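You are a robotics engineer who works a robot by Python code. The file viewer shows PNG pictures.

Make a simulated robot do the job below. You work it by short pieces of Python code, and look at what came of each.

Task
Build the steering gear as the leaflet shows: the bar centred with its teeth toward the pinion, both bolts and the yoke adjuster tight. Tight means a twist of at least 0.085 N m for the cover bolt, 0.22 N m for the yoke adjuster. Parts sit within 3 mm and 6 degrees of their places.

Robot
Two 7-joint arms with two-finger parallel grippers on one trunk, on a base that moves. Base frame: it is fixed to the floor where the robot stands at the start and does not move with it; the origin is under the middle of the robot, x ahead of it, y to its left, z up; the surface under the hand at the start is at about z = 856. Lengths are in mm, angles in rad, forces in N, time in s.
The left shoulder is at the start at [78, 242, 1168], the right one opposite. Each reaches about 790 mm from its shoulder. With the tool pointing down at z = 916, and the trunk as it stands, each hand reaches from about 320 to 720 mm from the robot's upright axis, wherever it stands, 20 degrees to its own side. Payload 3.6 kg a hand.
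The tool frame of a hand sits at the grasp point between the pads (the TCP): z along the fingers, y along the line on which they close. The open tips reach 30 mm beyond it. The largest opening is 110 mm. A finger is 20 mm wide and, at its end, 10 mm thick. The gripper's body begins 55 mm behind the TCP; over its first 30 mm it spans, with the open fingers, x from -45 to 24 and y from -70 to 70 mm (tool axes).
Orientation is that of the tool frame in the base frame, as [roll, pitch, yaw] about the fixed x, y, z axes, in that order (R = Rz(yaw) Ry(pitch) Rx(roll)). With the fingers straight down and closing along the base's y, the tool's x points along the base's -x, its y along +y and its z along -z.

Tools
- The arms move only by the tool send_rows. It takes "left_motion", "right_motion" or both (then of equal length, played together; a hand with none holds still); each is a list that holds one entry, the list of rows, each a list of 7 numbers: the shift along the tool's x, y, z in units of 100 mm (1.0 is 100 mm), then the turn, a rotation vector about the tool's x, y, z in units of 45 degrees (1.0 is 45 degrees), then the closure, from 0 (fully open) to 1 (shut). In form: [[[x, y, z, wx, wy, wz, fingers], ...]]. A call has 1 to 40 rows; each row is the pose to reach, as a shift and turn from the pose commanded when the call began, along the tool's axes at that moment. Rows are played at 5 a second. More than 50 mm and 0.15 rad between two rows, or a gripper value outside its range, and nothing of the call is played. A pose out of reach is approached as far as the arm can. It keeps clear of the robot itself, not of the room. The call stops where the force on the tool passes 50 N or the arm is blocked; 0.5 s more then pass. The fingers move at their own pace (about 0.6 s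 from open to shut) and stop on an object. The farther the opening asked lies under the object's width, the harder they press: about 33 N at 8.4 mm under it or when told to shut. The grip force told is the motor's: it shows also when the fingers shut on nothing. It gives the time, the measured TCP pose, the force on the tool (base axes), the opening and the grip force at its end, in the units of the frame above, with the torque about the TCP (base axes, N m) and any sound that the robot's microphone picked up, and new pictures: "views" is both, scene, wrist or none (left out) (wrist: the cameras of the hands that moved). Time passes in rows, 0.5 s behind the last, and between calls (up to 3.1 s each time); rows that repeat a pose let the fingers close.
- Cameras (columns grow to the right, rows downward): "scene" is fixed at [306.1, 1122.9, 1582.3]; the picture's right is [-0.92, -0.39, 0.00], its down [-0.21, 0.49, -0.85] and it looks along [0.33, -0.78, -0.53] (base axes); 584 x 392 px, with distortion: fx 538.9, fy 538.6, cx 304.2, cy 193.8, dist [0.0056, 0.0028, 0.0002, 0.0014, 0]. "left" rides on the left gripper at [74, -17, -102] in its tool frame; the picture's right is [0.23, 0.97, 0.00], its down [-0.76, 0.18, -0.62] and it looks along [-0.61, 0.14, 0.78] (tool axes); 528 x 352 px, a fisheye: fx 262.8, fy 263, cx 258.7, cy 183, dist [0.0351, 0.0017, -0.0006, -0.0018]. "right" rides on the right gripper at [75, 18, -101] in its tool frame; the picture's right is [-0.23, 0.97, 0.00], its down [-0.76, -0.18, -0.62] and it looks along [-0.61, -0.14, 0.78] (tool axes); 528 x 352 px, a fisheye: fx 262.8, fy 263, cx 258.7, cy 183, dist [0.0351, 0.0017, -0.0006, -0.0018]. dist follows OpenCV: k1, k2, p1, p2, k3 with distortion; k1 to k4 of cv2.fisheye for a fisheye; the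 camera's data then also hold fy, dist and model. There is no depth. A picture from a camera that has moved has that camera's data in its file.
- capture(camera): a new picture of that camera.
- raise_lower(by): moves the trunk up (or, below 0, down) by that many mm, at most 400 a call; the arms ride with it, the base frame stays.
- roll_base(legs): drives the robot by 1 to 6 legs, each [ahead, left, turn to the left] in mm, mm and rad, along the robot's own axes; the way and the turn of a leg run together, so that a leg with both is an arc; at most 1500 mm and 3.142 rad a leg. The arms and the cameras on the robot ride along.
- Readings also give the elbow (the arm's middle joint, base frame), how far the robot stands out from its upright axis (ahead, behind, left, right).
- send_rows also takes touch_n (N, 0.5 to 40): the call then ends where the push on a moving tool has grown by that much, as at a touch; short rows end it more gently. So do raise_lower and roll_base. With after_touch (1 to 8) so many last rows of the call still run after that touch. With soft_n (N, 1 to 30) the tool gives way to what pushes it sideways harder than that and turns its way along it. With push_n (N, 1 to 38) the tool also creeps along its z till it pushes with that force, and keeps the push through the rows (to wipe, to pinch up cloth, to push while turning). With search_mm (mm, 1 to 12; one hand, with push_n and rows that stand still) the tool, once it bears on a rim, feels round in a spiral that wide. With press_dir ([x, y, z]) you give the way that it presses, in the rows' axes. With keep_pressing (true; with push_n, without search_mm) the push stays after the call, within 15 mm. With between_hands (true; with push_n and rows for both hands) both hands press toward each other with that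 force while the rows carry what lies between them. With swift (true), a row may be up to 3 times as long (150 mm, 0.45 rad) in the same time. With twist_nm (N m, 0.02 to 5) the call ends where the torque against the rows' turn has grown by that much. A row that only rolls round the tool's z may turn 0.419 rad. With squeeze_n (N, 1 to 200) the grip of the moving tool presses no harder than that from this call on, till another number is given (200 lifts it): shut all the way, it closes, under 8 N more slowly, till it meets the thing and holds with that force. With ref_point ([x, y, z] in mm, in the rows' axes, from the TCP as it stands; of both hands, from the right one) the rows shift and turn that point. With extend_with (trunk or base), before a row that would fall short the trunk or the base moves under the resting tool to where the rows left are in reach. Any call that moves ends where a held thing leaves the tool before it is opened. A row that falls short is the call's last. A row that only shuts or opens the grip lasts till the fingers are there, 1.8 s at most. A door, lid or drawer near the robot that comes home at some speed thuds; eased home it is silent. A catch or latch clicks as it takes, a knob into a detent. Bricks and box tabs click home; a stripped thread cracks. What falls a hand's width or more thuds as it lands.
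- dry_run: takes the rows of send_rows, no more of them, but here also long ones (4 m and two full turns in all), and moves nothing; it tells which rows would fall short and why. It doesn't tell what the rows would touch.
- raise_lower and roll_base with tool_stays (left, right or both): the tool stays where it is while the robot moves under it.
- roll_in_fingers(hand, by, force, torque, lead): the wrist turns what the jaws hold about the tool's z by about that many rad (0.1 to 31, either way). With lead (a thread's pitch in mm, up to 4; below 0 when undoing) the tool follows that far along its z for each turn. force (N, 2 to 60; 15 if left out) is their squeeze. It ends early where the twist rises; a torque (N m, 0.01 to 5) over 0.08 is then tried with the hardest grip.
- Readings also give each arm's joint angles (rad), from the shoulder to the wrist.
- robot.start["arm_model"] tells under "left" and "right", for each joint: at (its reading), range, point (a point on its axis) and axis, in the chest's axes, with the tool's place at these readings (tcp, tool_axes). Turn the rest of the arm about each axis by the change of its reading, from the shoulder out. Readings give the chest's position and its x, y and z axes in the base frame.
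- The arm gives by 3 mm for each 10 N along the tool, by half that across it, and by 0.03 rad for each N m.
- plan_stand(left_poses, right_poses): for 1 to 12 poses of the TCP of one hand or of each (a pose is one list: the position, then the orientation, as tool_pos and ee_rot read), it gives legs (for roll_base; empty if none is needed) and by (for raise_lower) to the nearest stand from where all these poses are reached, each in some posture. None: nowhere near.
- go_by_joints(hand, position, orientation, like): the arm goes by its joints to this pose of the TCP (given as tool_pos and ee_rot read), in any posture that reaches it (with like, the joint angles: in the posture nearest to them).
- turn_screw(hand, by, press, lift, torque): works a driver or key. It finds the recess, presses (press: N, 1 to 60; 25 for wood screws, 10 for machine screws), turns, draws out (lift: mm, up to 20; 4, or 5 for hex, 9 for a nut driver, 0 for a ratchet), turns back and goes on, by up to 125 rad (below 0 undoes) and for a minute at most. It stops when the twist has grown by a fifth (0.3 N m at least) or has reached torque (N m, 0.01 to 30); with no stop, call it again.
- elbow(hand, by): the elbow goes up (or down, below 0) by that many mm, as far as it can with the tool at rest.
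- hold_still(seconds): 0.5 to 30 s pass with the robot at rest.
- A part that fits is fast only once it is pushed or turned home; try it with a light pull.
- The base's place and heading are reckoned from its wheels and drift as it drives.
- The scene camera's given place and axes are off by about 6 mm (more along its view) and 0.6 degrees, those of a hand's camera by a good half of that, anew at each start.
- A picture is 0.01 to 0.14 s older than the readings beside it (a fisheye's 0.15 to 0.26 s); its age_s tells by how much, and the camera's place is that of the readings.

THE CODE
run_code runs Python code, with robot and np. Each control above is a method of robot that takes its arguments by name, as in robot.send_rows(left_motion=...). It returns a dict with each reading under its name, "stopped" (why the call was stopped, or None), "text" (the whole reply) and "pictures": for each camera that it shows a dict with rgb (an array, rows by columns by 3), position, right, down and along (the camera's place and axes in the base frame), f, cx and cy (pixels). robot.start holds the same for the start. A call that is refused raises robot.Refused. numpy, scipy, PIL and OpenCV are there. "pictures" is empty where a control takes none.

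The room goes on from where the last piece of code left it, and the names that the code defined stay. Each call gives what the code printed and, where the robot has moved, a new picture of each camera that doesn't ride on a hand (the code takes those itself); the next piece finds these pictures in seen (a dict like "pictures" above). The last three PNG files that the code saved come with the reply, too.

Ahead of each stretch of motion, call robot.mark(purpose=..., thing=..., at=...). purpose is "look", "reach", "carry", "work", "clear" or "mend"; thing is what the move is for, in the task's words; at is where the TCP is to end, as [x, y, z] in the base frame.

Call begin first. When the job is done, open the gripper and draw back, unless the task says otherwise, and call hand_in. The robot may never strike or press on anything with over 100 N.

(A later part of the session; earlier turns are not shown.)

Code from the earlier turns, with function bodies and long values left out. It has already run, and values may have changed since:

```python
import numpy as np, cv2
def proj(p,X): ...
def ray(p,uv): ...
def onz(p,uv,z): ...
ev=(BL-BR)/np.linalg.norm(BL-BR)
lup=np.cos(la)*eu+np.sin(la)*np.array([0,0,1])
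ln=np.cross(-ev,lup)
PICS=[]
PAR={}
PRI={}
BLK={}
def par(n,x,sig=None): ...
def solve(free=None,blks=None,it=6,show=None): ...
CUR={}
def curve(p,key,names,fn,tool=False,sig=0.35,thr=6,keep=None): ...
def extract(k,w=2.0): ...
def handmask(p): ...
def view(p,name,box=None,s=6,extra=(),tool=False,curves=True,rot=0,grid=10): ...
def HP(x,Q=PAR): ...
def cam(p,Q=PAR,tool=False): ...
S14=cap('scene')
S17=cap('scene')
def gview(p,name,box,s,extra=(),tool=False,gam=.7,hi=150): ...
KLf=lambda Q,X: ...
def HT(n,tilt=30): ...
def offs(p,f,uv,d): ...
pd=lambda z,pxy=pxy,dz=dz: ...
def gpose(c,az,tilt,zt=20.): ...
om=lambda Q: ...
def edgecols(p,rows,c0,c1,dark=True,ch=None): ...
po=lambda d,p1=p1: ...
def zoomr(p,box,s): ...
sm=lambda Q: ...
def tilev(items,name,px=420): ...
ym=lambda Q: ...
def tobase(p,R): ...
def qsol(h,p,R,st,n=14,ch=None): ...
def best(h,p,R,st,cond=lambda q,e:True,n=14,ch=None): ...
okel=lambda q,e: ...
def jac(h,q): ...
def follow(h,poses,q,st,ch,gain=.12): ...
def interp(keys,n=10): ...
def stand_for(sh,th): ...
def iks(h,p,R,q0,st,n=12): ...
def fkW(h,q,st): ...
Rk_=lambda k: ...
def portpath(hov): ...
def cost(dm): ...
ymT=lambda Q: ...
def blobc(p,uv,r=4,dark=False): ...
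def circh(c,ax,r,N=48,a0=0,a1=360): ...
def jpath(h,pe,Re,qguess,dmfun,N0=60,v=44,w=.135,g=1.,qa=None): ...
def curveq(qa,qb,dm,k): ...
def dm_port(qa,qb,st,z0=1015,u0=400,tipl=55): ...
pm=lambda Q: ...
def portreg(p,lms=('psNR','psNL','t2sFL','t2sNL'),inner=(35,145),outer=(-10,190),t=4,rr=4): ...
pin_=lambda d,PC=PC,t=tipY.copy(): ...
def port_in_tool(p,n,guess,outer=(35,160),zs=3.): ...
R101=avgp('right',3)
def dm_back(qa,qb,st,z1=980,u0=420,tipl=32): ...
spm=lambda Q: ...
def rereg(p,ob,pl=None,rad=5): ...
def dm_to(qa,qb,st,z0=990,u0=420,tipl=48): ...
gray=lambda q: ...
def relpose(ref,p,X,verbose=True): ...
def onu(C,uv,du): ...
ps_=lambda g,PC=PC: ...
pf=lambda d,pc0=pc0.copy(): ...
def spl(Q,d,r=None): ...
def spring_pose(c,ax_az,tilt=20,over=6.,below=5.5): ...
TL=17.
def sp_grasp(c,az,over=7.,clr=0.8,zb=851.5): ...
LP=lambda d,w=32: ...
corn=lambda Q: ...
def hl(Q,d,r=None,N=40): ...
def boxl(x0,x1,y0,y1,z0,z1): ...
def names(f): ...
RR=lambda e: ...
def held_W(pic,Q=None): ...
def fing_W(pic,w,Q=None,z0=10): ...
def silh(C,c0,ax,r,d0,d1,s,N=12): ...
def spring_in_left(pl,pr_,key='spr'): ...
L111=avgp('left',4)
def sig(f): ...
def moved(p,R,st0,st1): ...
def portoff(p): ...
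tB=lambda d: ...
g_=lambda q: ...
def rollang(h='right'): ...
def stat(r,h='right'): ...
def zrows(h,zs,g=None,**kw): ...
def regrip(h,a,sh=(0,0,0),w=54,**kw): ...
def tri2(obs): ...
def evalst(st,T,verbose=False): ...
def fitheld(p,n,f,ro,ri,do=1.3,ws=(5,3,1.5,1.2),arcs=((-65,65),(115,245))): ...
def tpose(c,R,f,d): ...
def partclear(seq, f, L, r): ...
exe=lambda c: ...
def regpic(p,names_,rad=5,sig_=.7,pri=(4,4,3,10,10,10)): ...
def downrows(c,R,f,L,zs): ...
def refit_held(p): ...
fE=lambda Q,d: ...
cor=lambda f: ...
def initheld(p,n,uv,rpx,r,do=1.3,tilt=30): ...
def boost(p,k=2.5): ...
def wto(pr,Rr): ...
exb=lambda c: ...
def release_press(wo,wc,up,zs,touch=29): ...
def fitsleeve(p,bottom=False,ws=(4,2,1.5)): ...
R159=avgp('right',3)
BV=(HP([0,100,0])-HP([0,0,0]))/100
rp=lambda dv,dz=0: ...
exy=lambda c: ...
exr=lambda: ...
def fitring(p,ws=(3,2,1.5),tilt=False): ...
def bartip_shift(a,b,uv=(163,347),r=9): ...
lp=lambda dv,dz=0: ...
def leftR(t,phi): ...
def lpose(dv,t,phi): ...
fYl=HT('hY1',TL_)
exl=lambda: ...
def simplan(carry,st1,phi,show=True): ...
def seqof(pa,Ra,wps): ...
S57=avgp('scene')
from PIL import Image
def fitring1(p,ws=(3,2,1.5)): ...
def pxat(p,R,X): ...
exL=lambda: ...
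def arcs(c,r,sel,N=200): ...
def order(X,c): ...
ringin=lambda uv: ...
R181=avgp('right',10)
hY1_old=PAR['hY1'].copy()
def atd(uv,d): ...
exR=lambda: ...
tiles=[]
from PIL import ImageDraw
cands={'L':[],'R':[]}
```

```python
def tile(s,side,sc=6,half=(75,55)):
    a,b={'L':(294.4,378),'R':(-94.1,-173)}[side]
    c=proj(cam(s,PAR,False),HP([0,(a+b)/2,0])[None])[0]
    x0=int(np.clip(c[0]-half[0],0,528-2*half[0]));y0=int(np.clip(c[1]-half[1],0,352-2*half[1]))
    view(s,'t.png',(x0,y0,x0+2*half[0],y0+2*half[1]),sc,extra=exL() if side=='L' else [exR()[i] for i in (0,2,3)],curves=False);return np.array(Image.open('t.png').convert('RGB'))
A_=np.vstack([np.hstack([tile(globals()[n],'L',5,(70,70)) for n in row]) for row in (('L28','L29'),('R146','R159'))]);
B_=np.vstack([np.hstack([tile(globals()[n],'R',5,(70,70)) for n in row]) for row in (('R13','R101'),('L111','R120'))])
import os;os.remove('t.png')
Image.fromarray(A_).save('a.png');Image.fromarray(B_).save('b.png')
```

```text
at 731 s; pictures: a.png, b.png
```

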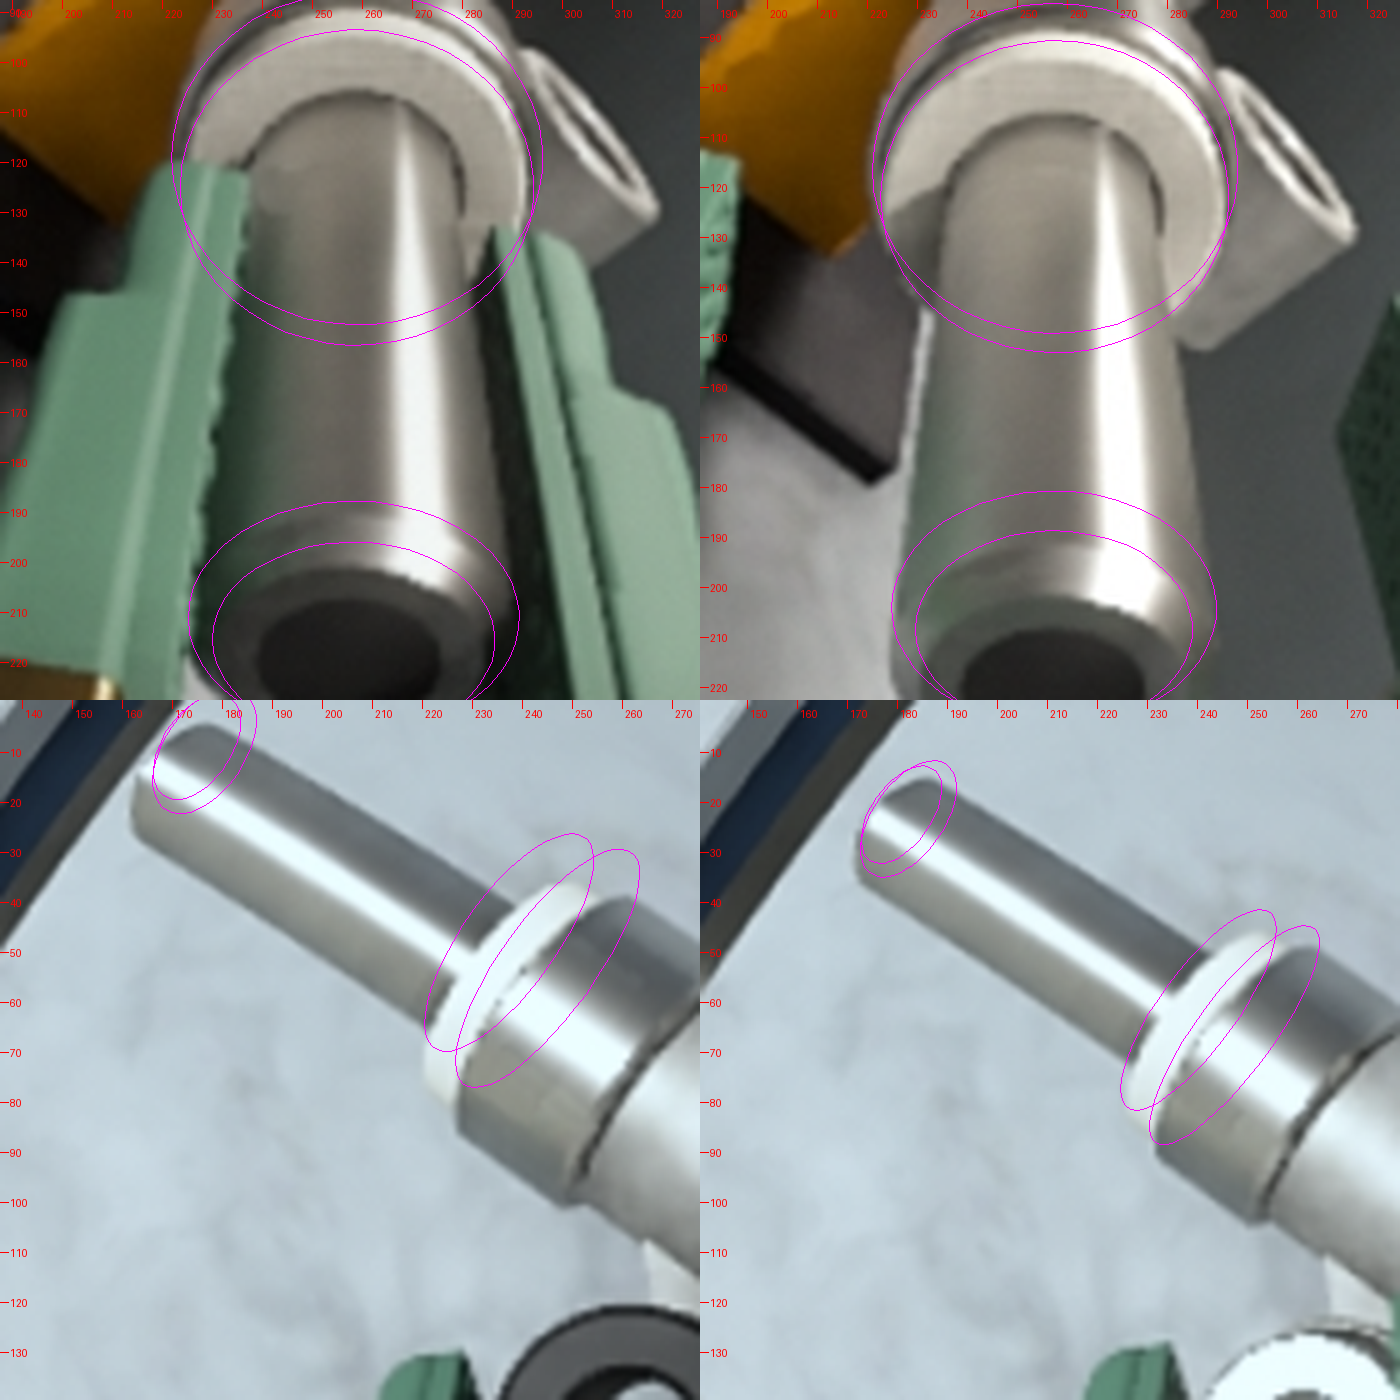

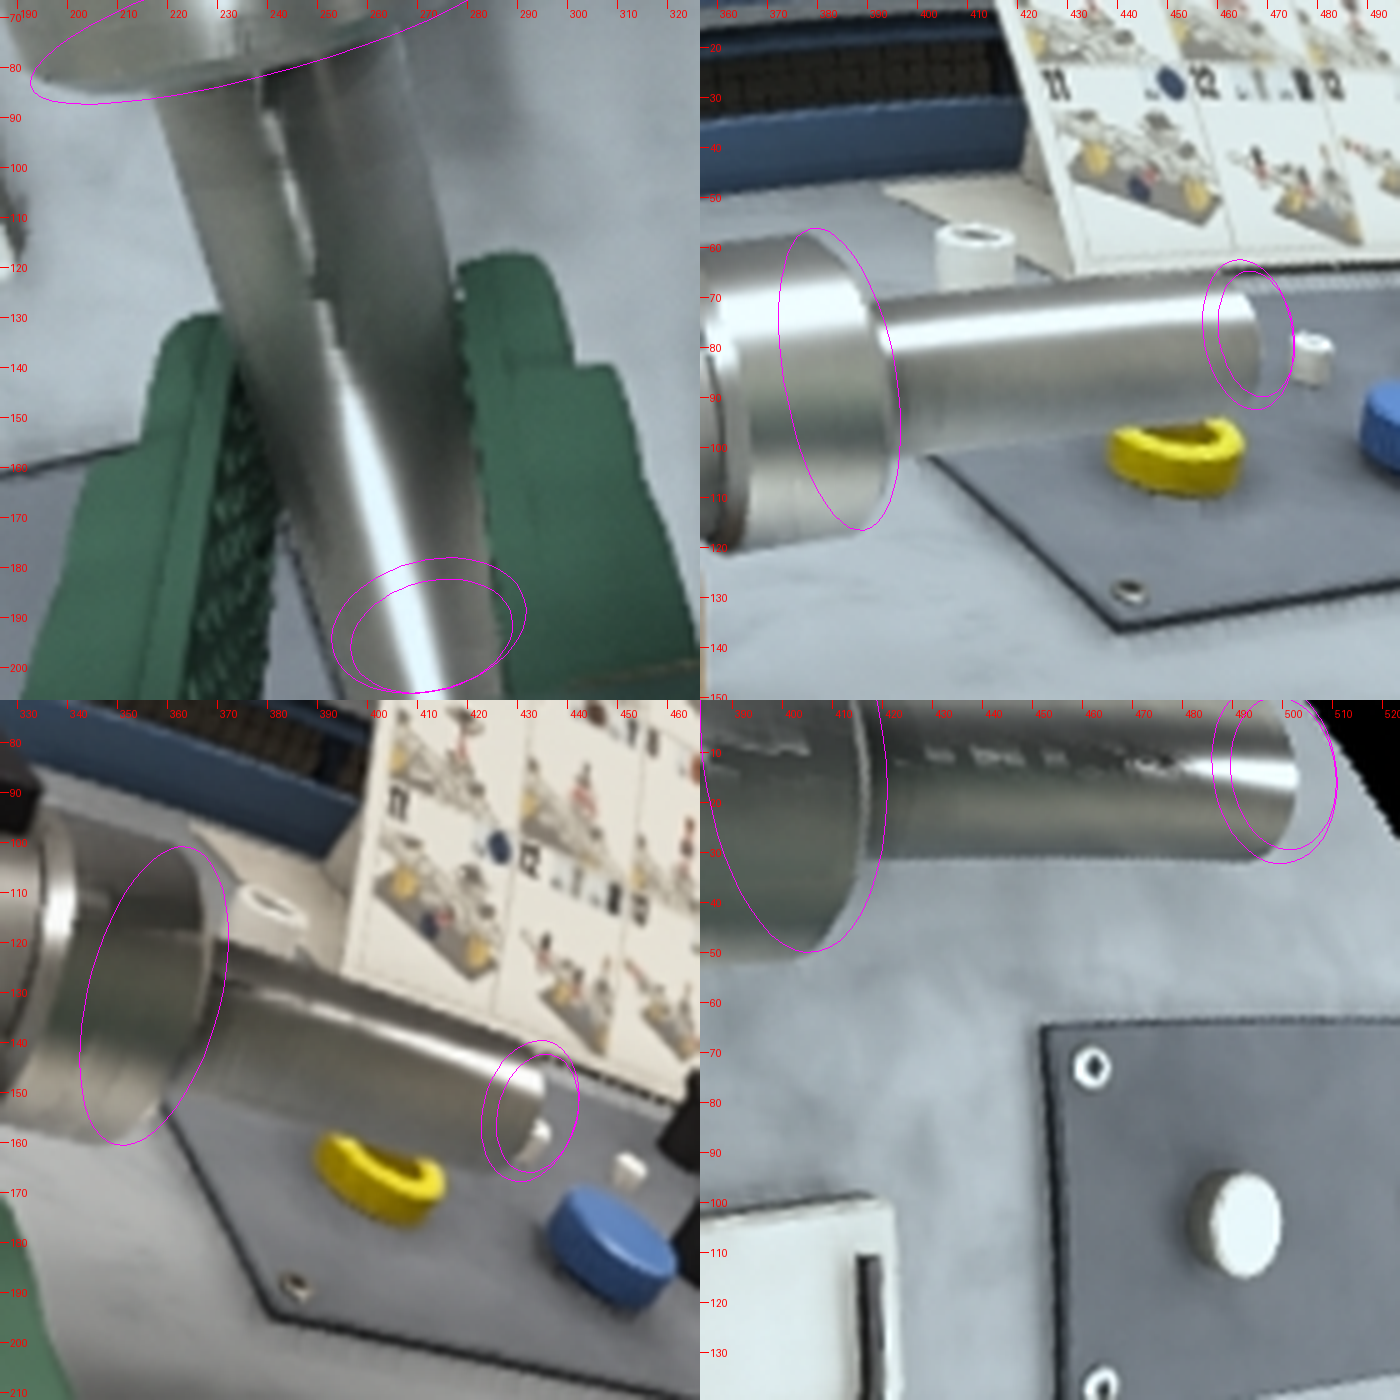

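```python
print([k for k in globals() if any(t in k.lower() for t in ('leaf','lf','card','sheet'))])
import glob;print(sorted(glob.glob('*.png'))[:80])
Cs=cam(S57,PAR,False)
c1=onz(Cs,np.array([[316.,164],[401,120]]),853.);print(c1)
```

```text
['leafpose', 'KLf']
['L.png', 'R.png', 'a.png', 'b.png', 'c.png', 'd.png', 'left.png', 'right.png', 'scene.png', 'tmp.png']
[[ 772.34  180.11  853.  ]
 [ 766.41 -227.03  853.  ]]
at 731 s; pictures: none, as the robot has not moved
```

```python
# leaflet corners from the scene picture
b1,b2=c1
def onplane_top(uv,b):
    d=ray(Cs,np.array([uv],float))[0];o=Cs['position'];t=(b[1]-o[1])/d[1];return o+t*d
t1=onplane_top((276.5,63.5),b1);t2=onplane_top((369.5,32),b2);print(t1,t2)
LC=np.array([t1,t2,b2,b1])
def lp(a,b): return (1-b)*((1-a)*t1+a*t2)+b*((1-a)*b1+a*b2)
out=[]
for nm,s in list(globals().items()):
    if isinstance(s,dict) and nm[0] in 'LR' and nm[1:].isdigit() and 'rgb' in s:
        try: C=cam(s,PAR,False)
        except Exception: continue
        for tag,(a,b) in {'p3':(.5,.25),'last':(.88,.82)}.items():
            X=np.array([lp(a-.1,b-.1),lp(a+.1,b-.1),lp(a+.1,b+.1),lp(a-.1,b+.1)]);uv=proj(C,X)
            if not np.isfinite(uv).all() or (uv<1).any() or (uv[:,0]>526).any() or (uv[:,1]>350).any(): continue
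            m=handmask(s)
            if all(m[int(v),int(u)] for u,v in uv): out.append((tag,round(cv2.contourArea(uv.astype(np.float32))),nm))
for t in ('p3','last'): print(sorted([o for o in out if o[0]==t],reverse=True)[:14])
```

```text
[ 919.54  180.11 1108.76] [ 914.78 -227.03 1110.66]
[('p3', 459, 'R22'), ('p3', 414, 'L111'), ('p3', 411, 'L110'), ('p3', 409, 'L109'), ('p3', 401, 'L108'), ('p3', 394, 'L107'), ('p3', 380, 'L112'), ('p3', 372, 'L106'), ('p3', 240, 'L105'), ('p3', 240, 'L104'), ('p3', 239, 'L98'), ('p3', 239, 'L97'), ('p3', 239, 'L96'), ('p3', 239, 'L95')]
[('last', 4200, 'R162'), ('last', 3451, 'R165'), ('last', 2950, 'R166'), ('last', 388, 'L87'), ('last', 387, 'L86'), ('last', 387, 'L72'), ('last', 387, 'L71'), ('last', 387, 'L70'), ('last', 387, 'L69'), ('last', 330, 'L111'), ('last', 328, 'L110'), ('last', 327, 'L109'), ('last', 323, 'L108'), ('last', 321, 'L107')]
at 731 s; pictures: none, as the robot has not moved
```

```python
print(TL,ev,lup,ln,KLf if not isinstance(KLf,dict) else 'dict')
allp={}
def scan(nm,o,d=0):
    if isinstance(o,dict):
        if 'rgb' in o and 'position' in o: allp.setdefault(id(o['rgb']),(nm,o))
        elif d<2 and len(o)<2000:
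            for k,v in o.items(): scan(nm+'[%r]'%(k,),v,d+1)
    elif isinstance(o,(list,tuple)) and d<2 and len(o)<2000:
        for i,v in enumerate(o): scan(nm+'[%d]'%i,v,d+1)
for nm,o in list(globals().items()):
    if not nm.startswith('__'): scan(nm,o)
print(len(allp))
early=sorted([(o.get('id',-1),nm,o.get('cam'),np.round(o['position']).tolist()) for nm,o in allp.values() if o.get('id',-1)<30 and o['rgb'].shape[1]==528],key=lambda x:x[0])
for e in early: print(e)
```

```text
17.0 [0.35 0.94 0.  ] [ 0.47 -0.18  0.86] [-0.81  0.31  0.5 ] <function <lambda> at 0x7fba91128400>
834
(1, 'L0', 'left', [336.0, 173.0, 1277.0])
(2, 'PICS[2]', 'right', [403.0, -119.0, 1302.0])
(3, 'PICS[3]', 'right', [670.0, -188.0, 1115.0])
(4, 'PICS[4]', 'right', [607.0, -358.0, 1104.0])
(5, 'PICS[5]', 'right', [566.0, -335.0, 1008.0])
(6, 'PICS[6]', 'right', [636.0, -156.0, 1021.0])
(7, 'PICS[7]', 'left', [522.0, 107.0, 1176.0])
(8, 'PICS[8]', 'right', [537.0, -164.0, 1259.0])
(9, 'PICS[9]', 'left', [512.0, -149.0, 1176.0])
(10, 'PICS[10]', 'right', [398.0, -397.0, 1260.0])
(11, 'PICS[11]', 'left', [514.0, -149.0, 1035.0])
(13, 'PICS[13]', 'left', [514.0, -149.0, 1035.0])
(15, 'PICS[15]', 'left', [469.0, -183.0, 1037.0])
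(17, 'PICS[17]', 'left', [460.0, -191.0, 1006.0])
(18, 'PICS[18]', 'left', [460.0, -192.0, 1008.0])
(19, 'PICS[19]', 'left', [552.0, -100.0, 1160.0])
(20, 'PICS[20]', 'left', [791.0, 762.0, 1161.0])
(21, 'PICS[21]', 'right', [756.0, 428.0, 1260.0])
(23, 'PICS[23]', 'left', [793.0, 793.0, 1018.0])
(24, 'PICS[24]', 'right', [756.0, 427.0, 1259.0])
(25, 'PICS[25]', 'left', [766.0, 719.0, 1017.0])
(26, 'PICS[26]', 'left', [764.0, 720.0, 1017.0])
(27, 'PICS[27]', 'left', [769.0, 722.0, 1019.0])
(28, 'PICS[28]', 'left', [768.0, 727.0, 1018.0])
(29, 'PICS[29]', 'left', [767.0, 722.0, 1020.0])
at 731 s; pictures: none, as the robot has not moved
```

```python
Image.fromarray(np.vstack([np.hstack([PICS[3]['rgb'],PICS[4]['rgb']]),np.hstack([PICS[5]['rgb'],PICS[6]['rgb']])])).resize((1584,1056),Image.LANCZOS).save('a.png')
```

```text
at 731 s; pictures: a.png
```

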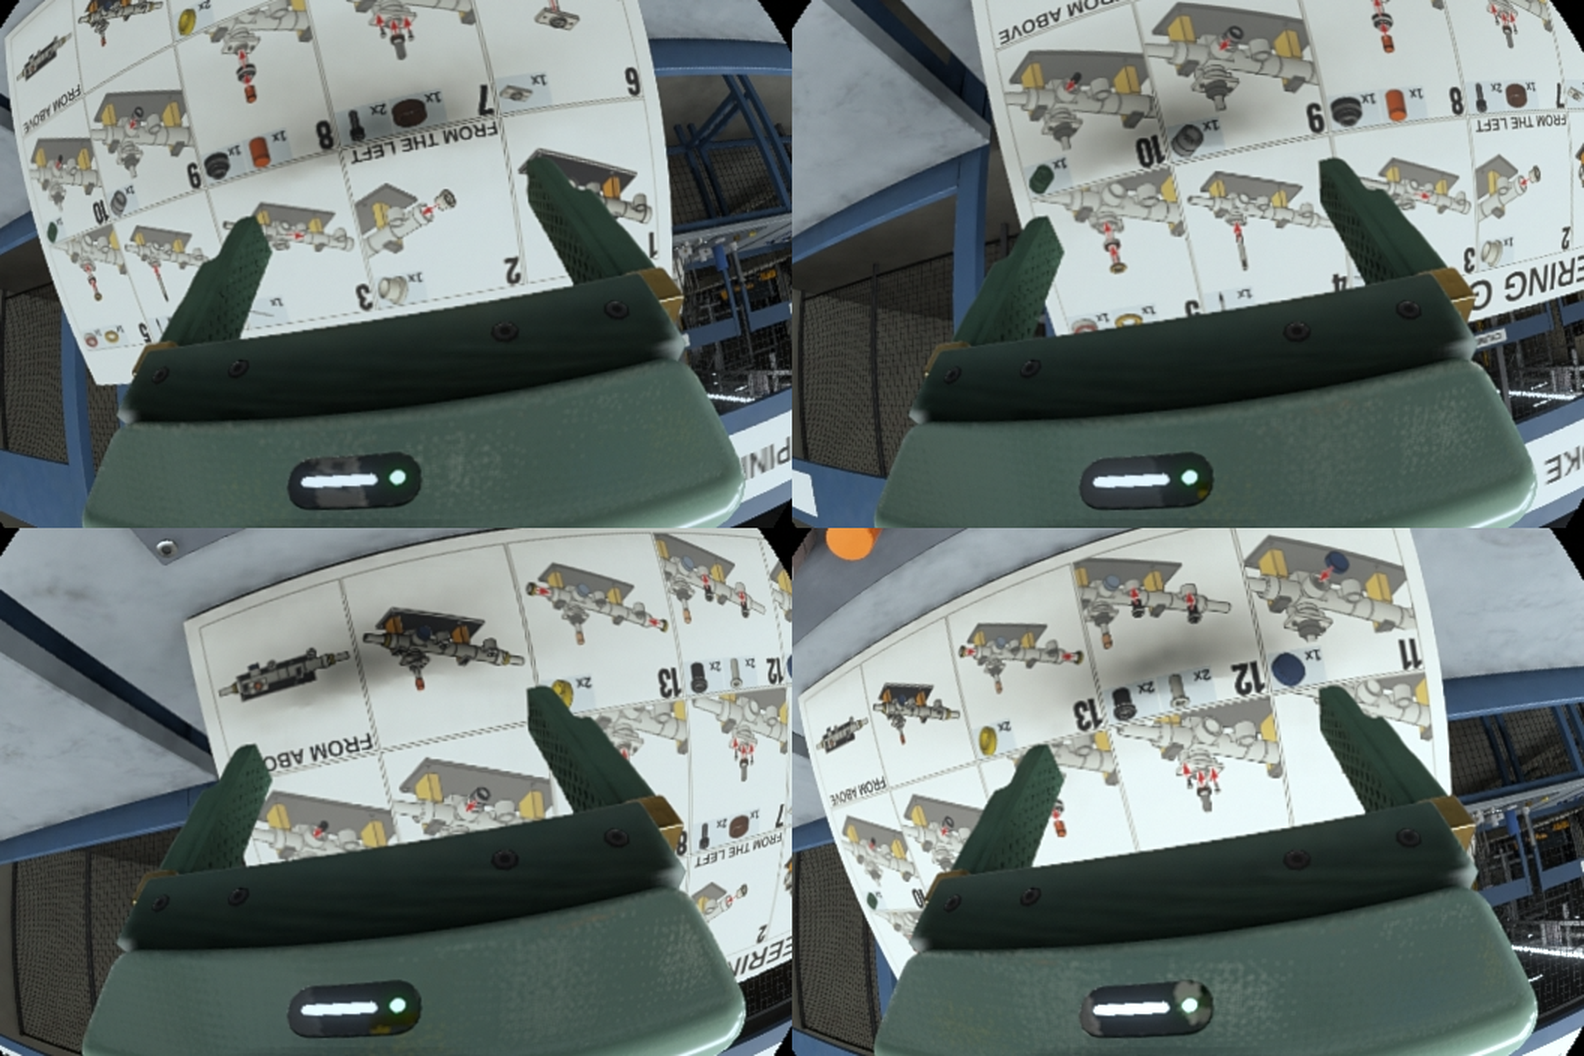

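```python
par('ovh',[379.,-170.,1.5],[10,10,1]) if 'ovh' not in PAR else None
def sil(C,d0,d1,r,sgn,N=14):
    # silhouette line of a cylinder on the bar's axis
    o=C['position']-HP([0,0,0]);o=o-BV*(o@BV);D=np.linalg.norm(o);n=o/D;t=np.cross(BV,n)
    off=r*(r/D*n+sgn*np.sqrt(1-(r/D)**2)*t)
    return np.array([HP([0,d,0])+off for d in np.linspace(d0,d1,N)])
def frontarc(C,d,r,half=65,N=20):
    o=C['position']-HP([0,0,0]);o=o-BV*(o@BV);n=o/np.linalg.norm(o);t=np.cross(BV,n);a=np.radians(np.linspace(-half,half,N))
    return HP([0,d,0])+r*(np.outer(np.cos(a),n)+np.outer(np.sin(a),t))
def showend(s,side,name,tip,face,sc=9,m=12):
    C=cam(s,PAR,False);sg=1 if side=='L' else -1
    ex=[frontarc(C,tip,10.5,90),frontarc(C,tip-2*sg,12.5,90),frontarc(C,face,21.5,90),frontarc(C,face-1.5*sg,23.1,90)]+[sil(C,face,tip-2*sg,12.45,q) for q in(1,-1)]+[sil(C,face-25*sg,face-2*sg,23.1,q) for q in(1,-1)]
    if side=='L': ex+=[frontarc(C,face+8,20,90)]
    uv=proj(C,np.vstack(ex));x0,y0=np.maximum(uv.min(0)-m,0).astype(int);x1,y1=np.minimum(uv.max(0)+m,[528,352]).astype(int)
    view(s,name,(x0,y0,x1,y1),sc,extra=ex,curves=False)
    o=C['position']-HP([0,tip,0]);print(name,'view angle at tip',np.degrees(np.arcsin(sg*o@BV/np.linalg.norm(o))).round(),'dist',np.linalg.norm(o).round(),'e',PAR['e%d'%s['id']])
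showend(R159,'L','a.png',379,294.4);showend(R101,'R','b.png',-169,-94.1);showend(L111,'R','c.png',-169,-94.1)
```

```text
a.png view angle at tip -34.0 dist 271.0 e [ 4.27  1.73 -6.5  -6.63 -6.14  1.19]
b.png view angle at tip -38.0 dist 248.0 e [-0.91  1.25  0.09  6.47 -0.85 -2.58]
c.png view angle at tip -41.0 dist 246.0 e [0. 0. 0. 0. 0. 0.]
at 731 s; pictures: a.png, b.png, c.png
```

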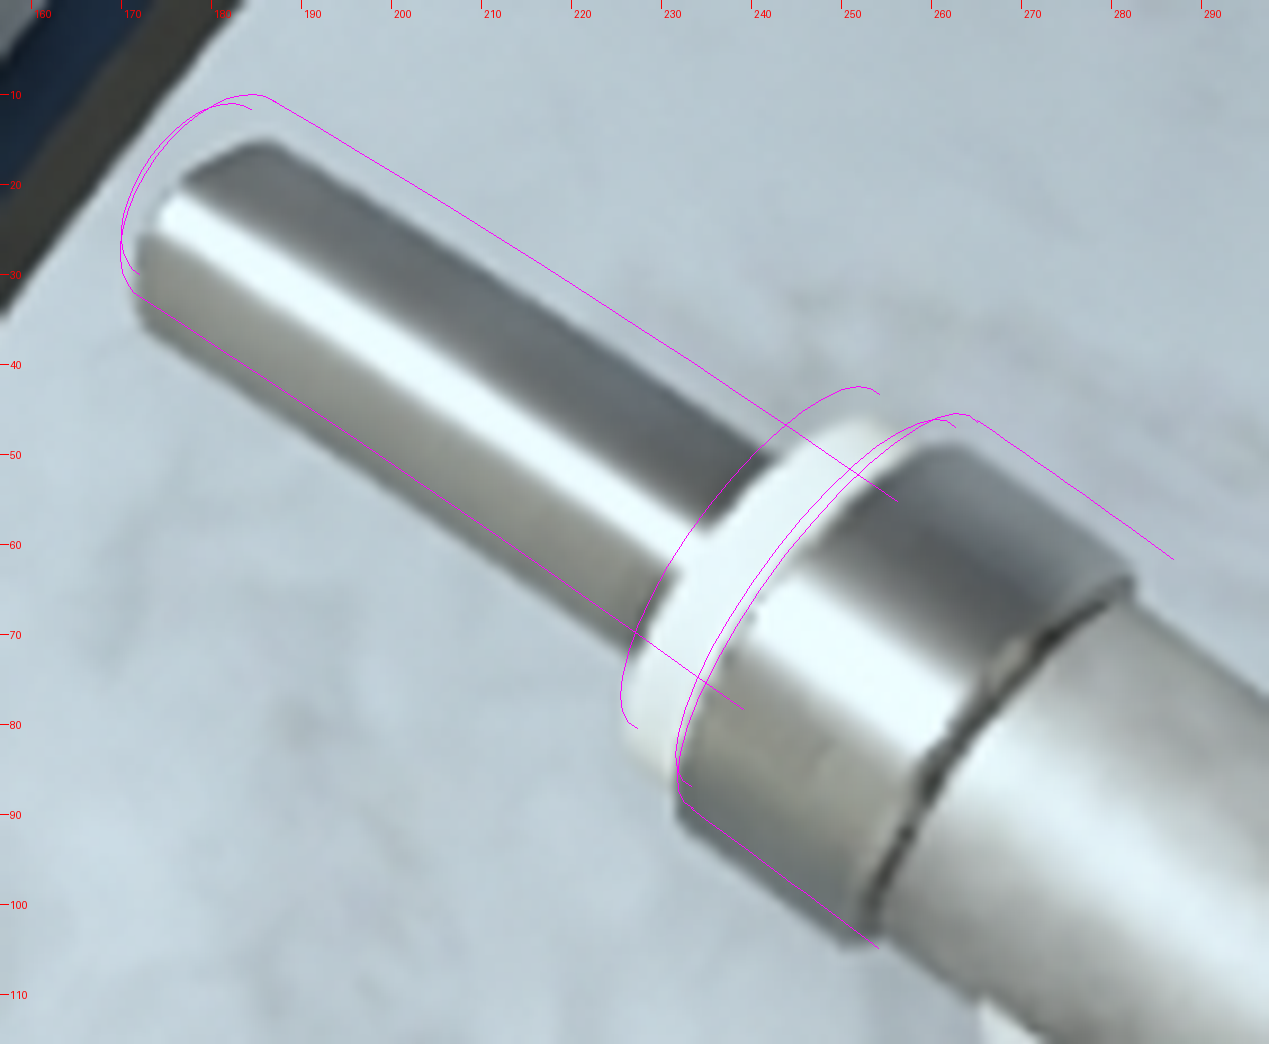

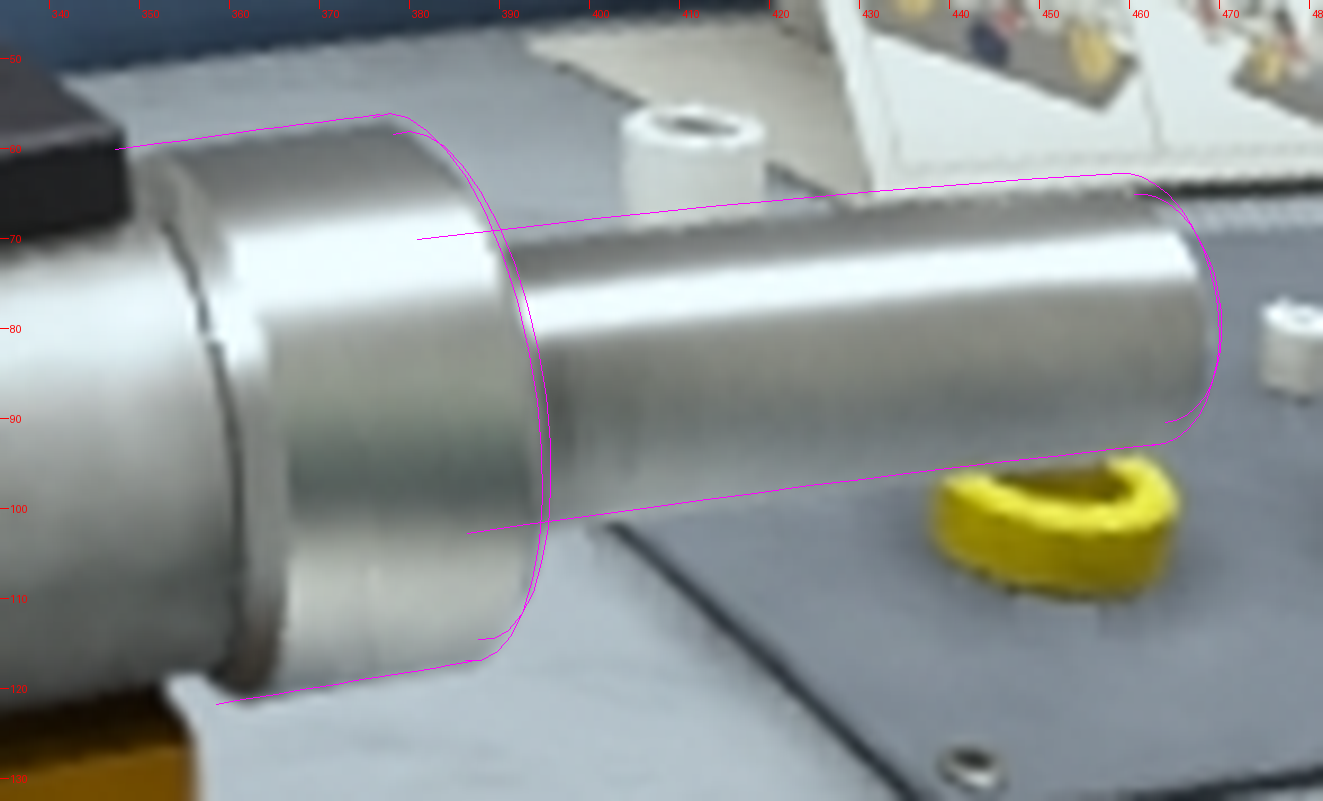

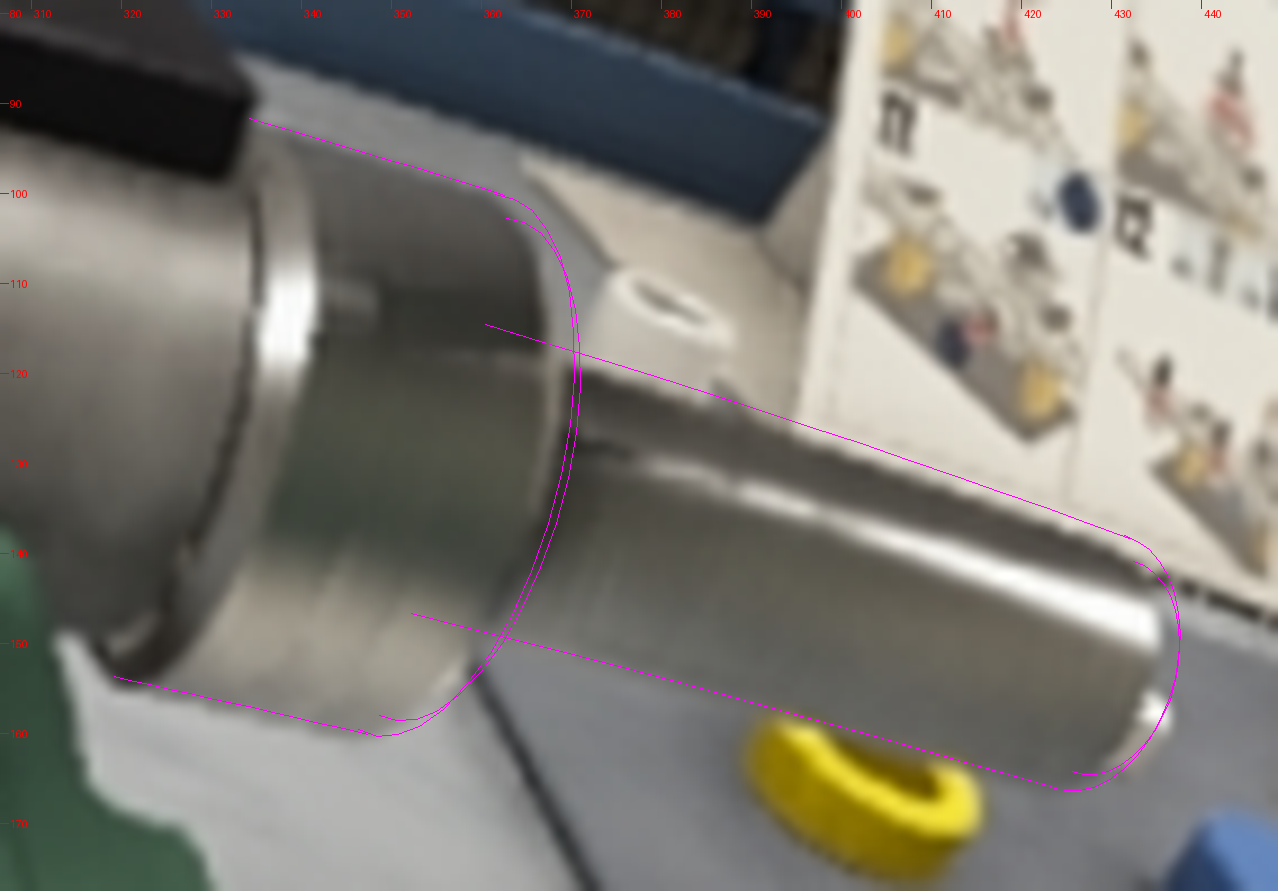

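```python
p=PICS[5]
def undist_view(p,uv0,f=1500,size=(1300,700),roll=0):
    C=dict(cam(p,PAR,False));d=ray(C,np.array([uv0],float))[0];d/=np.linalg.norm(d)
    d2=ray(C,np.array([[uv0[0]+np.cos(roll),uv0[1]+np.sin(roll)]],float))[0];d2/=np.linalg.norm(d2);ex=d2-d*(d@d2);ex/=np.linalg.norm(ex);ey=np.cross(d,ex)
    xs,ys=np.meshgrid(np.arange(size[0])-size[0]/2,np.arange(size[1])-size[1]/2)
    D=d+xs[...,None]/f*ex+ys[...,None]/f*ey
    uv=proj(C,(C['position']+200*D).reshape(-1,3)).reshape(size[1],size[0],2).astype(np.float32)
    return cv2.remap(p['rgb'],uv[...,0],uv[...,1],cv2.INTER_CUBIC)
U5=undist_view(p,(240,92),f=1150,size=(1500,900),roll=np.pi-0.2)
Image.fromarray(U5).save('a.png')
```

```text
at 731 s; pictures: a.png
```

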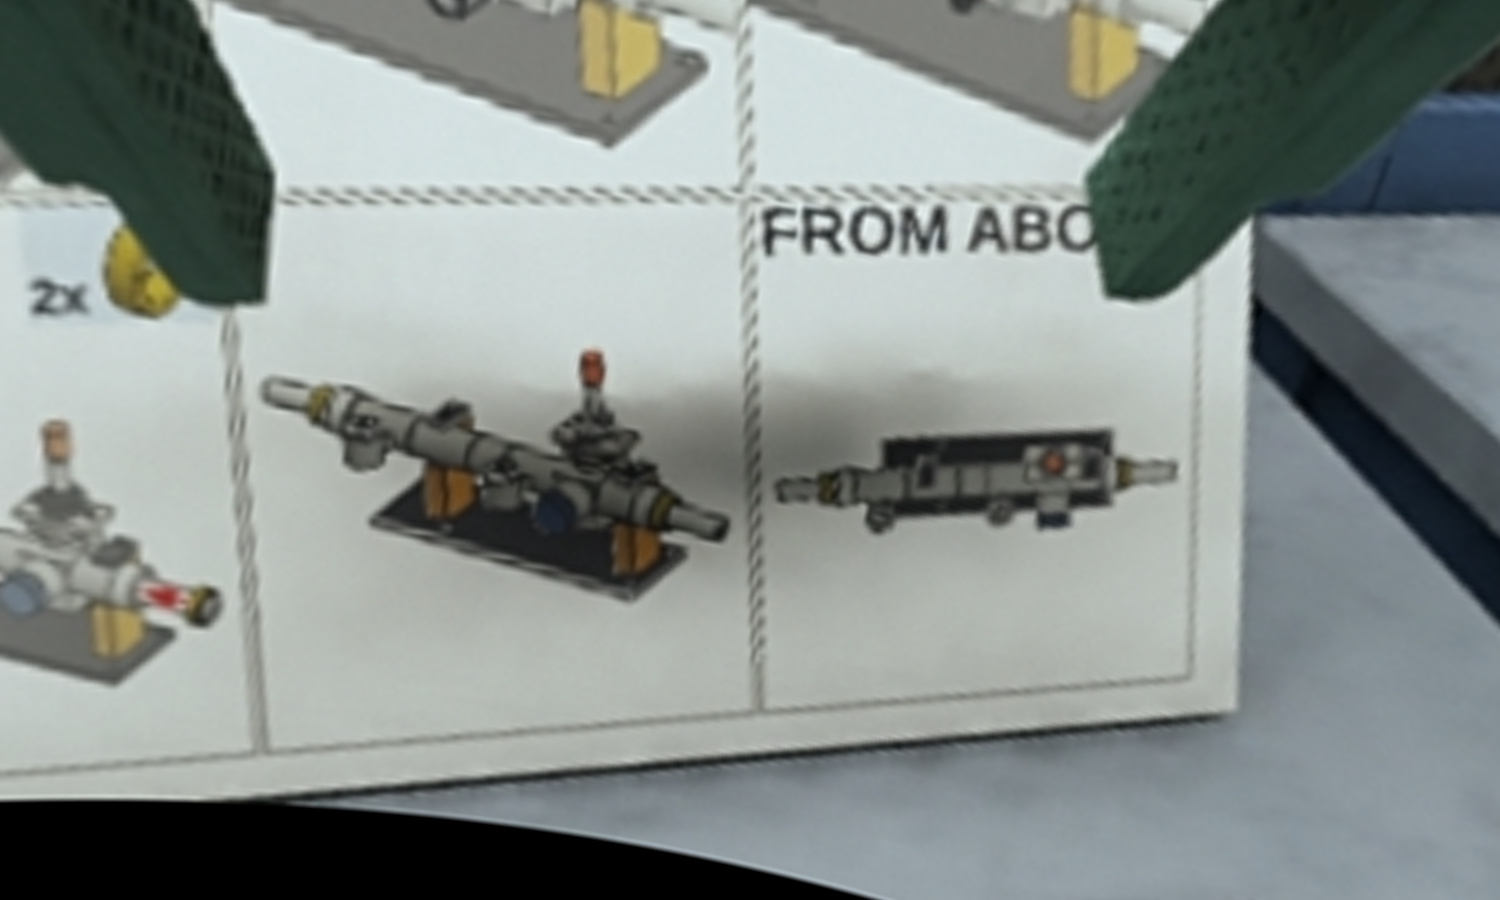

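```python
C5=dict(cam(p,PAR,False))
def und2px(xy,uv0=(240,92),f=1150,size=(1500,900),roll=np.pi-0.2):
    d=ray(C5,np.array([uv0],float))[0];d/=np.linalg.norm(d)
    d2=ray(C5,np.array([[uv0[0]+np.cos(roll),uv0[1]+np.sin(roll)]],float))[0];d2/=np.linalg.norm(d2);ex=d2-d*(d@d2);ex/=np.linalg.norm(ex);ey=np.cross(d,ex)
    xy=np.array(xy,float);D=d+(xy[...,:1]-size[0]/2)/f*ex+(xy[...,1:]-size[1]/2)/f*ey
    return proj(C5,(C5['position']+200*D).reshape(-1,3)).reshape(xy.shape)
src=np.float32([[0,0],[1,0],[1.99,0],[0,1.08],[1,1.08],[1.99,1.08]]);dst=np.float32([[219,198],[745,193.5],[1203,189.5],[262,751],[758,709],[1191,676]])
Hh,_=cv2.findHomography(src,dst,0);print(cv2.perspectiveTransform(src[None],Hh)[0]-dst)
def rect(x0,x1,y0,y1,s):
    xs,ys=np.meshgrid(np.arange(x0,x1,1/s),np.arange(y0,y1,1/s));q=cv2.perspectiveTransform(np.float32(np.dstack([xs,ys]).reshape(1,-1,2)),Hh)[0].reshape(*xs.shape,2)
    uv=und2px(q).astype(np.float32);return cv2.remap(p['rgb'],uv[...,0],uv[...,1],cv2.INTER_LANCZOS4)
TV=rect(.98,2.02,.42,.8,1500)
Image.fromarray((np.clip(TV/190,0,1)**.7*255).astype(np.uint8)).save('a.png')
TW=rect(-.02,1.02,.28,.9,1500)
Image.fromarray((np.clip(TW/190,0,1)**.7*255).astype(np.uint8)).save('b.png')
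```

```text
[[-0.36  0.4 ]
 [ 0.84 -0.07]
 [-0.48 -0.38]
 [-0.07 -1.  ]
 [ 0.09  1.33]
 [-0.01 -0.28]]
at 731 s; pictures: a.png, b.png
```

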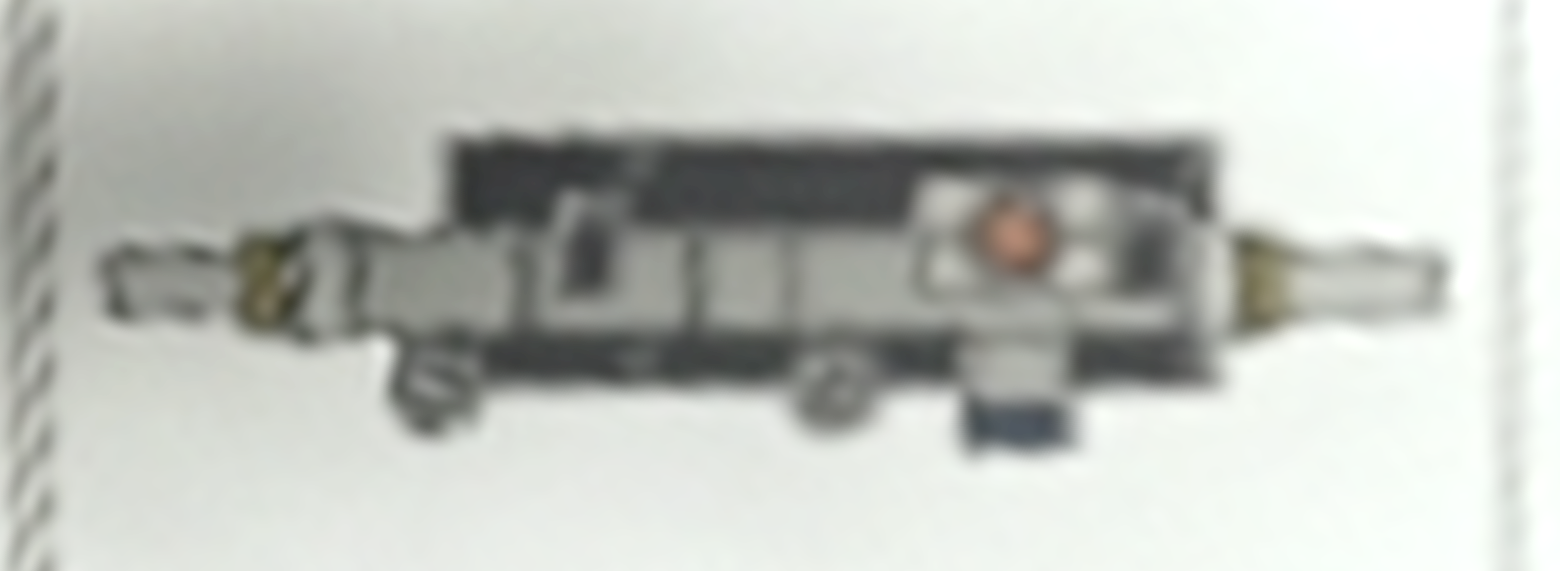

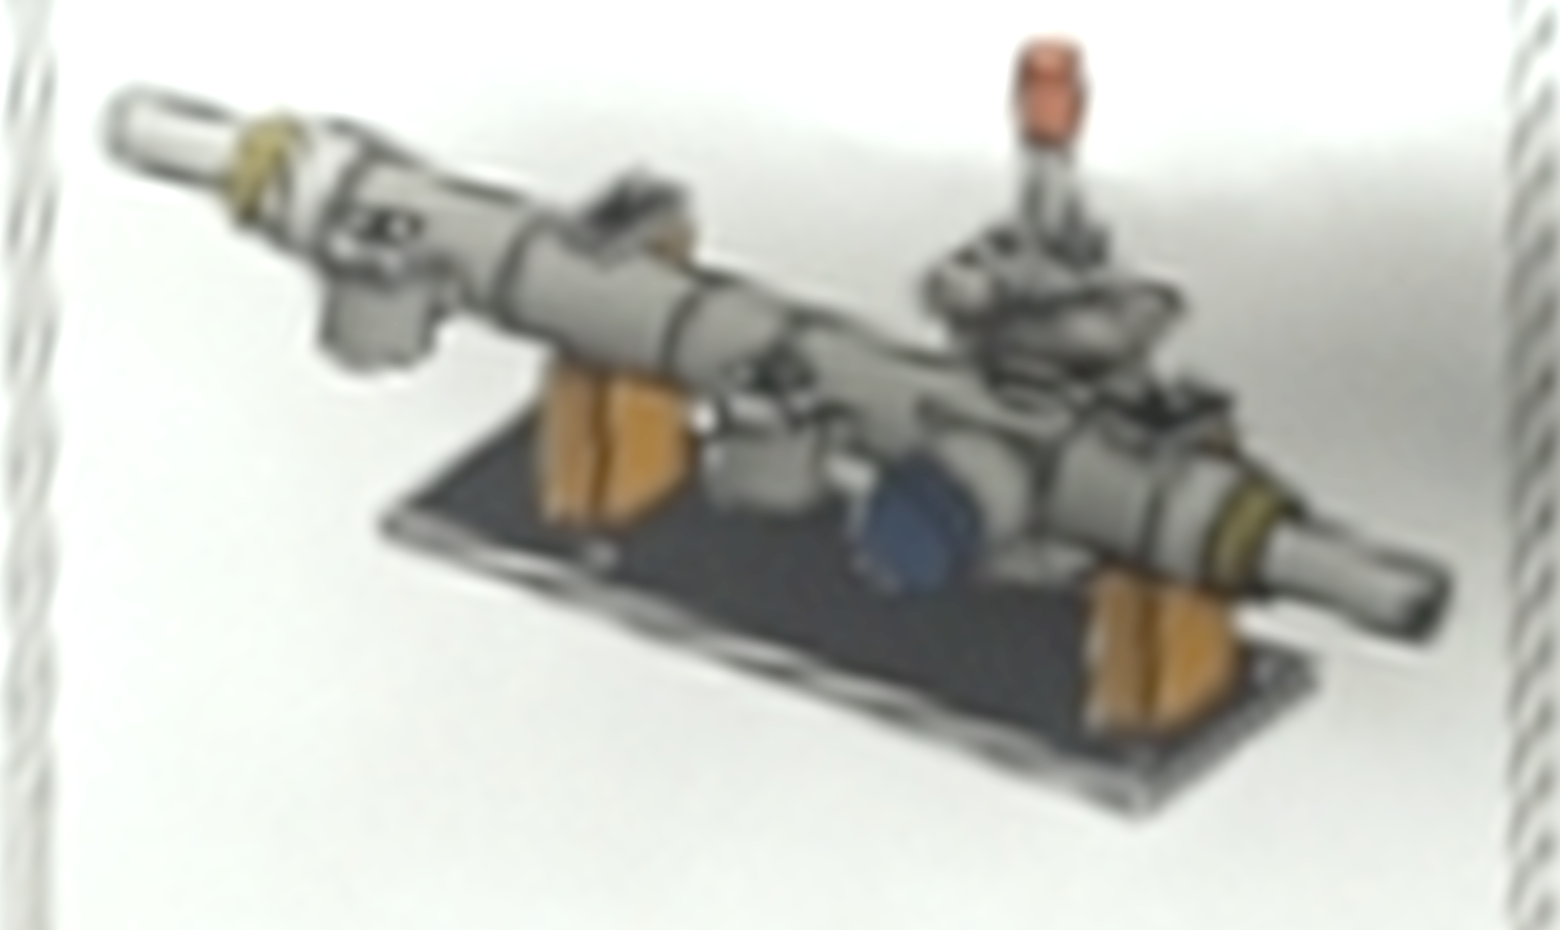

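```python
p=R181
for k in [k for k in BLK if k[0]==p['id']]: BLK.pop(k)
for k in [k for k in CUR if k[0]==p['id']]: CUR.pop(k)
PAR['hY1']=hY1_old.copy();mid0=fYl(PAR,6.5)
t_=np.radians(57-6.5);PAR['hY1']=np.r_[mid0-6.5*np.array([-np.sin(t_),0,np.cos(t_)]),0,np.radians(6.5)]
PRI['hY1']=(PAR['hY1'].copy(),np.array([1.,.5,1.,.02,.1]))
curve(p,'ho',['hY1'],lambda Q,C:fYl(Q,1.3,20.02,24,-70,60),tool=True)
curve(p,'hi',['hY1'],lambda Q,C:fYl(Q,1.3,12.95,16,-50,40),tool=True)
curve(p,'hj',['hY1'],lambda Q,C:fYl(Q,1.3,12.95,16,110,215),tool=True)
curve(p,'hk',['hY1'],lambda Q,C:fYl(Q,11.7,20.02,16,120,200),tool=True)
curve(p,'hl',['hY1'],lambda Q,C:fYl(Q,1.3,20.02,16,130,200),tool=True)
for w_ in (1.2,1.2,1.2):
    for k in ('ho','hi','hj','hk','hl'): extract((p['id'],k),w_)
    solve(['hY1'])
print(PAR['hY1'],np.degrees(PAR['hY1'][3:]),'mid',fYl(PAR,6.5),mid0)
gview(p,'a.png',(222,108,312,214),10,extra=exl()[:2]+[fYl(PAR,11.7,20.02,24,90,230)],tool=True,gam=.7,hi=220)
# overhangs
par('oL',[82.3],[10]);par('oR',[74.5],[10]);par('oD',[12.45,23.1,20.],[.1,.3,2])
def endcurves(s,side):
    sg=1 if side=='L' else -1;face=294.4 if side=='L' else -94.1;o='o'+side
    for k in [k for k in BLK if k[0]==s['id']]: BLK.pop(k)
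    for k in [k for k in CUR if k[0]==s['id']]: CUR.pop(k)
    e_='e%d'%s['id'];PRI[e_]=(PAR[e_].copy(),np.array([4,4,4,6,6,6.]))
    curve(s,'tip',[o,'oD'],lambda Q,C:frontarc(C,face+sg*(Q[o][0]-2),Q['oD'][0],75,16))
    curve(s,'face',['oD'],lambda Q,C:frontarc(C,face-sg*1.5,Q['oD'][1],75,20))
    for q in (1,-1):
        curve(s,'b%d'%q,['oD'],lambda Q,C,q=q:sil(C,face+sg*25,face+sg*68,Q['oD'][0],q))
        curve(s,'c%d'%q,['oD'],lambda Q,C,q=q:sil(C,face-sg*4,face-sg*17,Q['oD'][1],q,6))
    return e_
def fitend(s,side,ws=(5,4,2.5,1.5,1.2)):
    e_=endcurves(s,side)
    for i,w in enumerate(ws):
        for k in [k for k in CUR if k[0]==s['id']]: extract(k,w)
        solve([e_]+(['o'+side] if i>0 else []),blks={k:v for k,v in BLK.items() if k[0]==s['id']} if False else None)
    o=cam(s,PAR,False)['position']-HP([0,294.4+80 if side=='L' else -170,0])
    res=(round(float(PAR['o'+side][0]),2),PAR[e_].round(1),np.degrees(np.arcsin(abs(o@BV)/np.linalg.norm(o))).round())
    keep={k:BLK.pop(k) for k in list(BLK) if k[0]==s['id']};return res,keep
KEEP={}
for nm,side in [('R159','L'),('R145','L'),('R146','L'),('R101','R'),('L111','R'),('L109','R'),('R110','R'),('R129','R'),('R120','R'),('R122','R')]:
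    PAR['oL'][:]=82.3;PAR['oR'][:]=74.5
    res,KEEP[nm]=fitend(globals()[nm],side);print(nm,side,res)
```

```text
[-1.62  0.02 21.63 -0.    0.12] [-0.    6.63] mid [-7.07  0.02 25.17] [-8.26 -0.32 27.47]
R159 L (80.03, array([ 4.3,  1.8, -6.5, -6.7, -6. ,  0.8]), np.float64(33.0))
R145 L (80.16, array([ 4.9,  4.5, -5.4, -6.2, -6.5, -3.2]), np.float64(34.0))
R146 L (80.27, array([-2.9,  2.7, -6.2, -2.1,  1.2, -7. ]), np.float64(37.0))
R101 R (73.59, array([-1. ,  1.2,  0.2,  4.6, -3. , -2.2]), np.float64(38.0))
L111 R (73.54, array([ 0.4, -0.8,  0.3, -7.5, -0. , -3.2]), np.float64(42.0))
L109 R (73.58, array([ 0.6, -3.6, -0.8, -8.5,  0.1,  1.8]), np.float64(41.0))
R110 R (73.65, array([ 0.4,  0.5, -0.7, -7.2,  0.1,  5. ]), np.float64(37.0))
R129 R (73.69, array([ 0.4,  1.3, -1.8, -6.6, -4.3, -1.7]), np.float64(36.0))
R120 R (73.69, array([-0.1, -0.7,  0.1, -3. , -0. ,  2.3]), np.float64(45.0))
R122 R (73.69, array([-7.8, 12.4, -9.4,  3.6,  2.6,  0.2]), np.float64(44.0))
at 731 s; pictures: a.png
```

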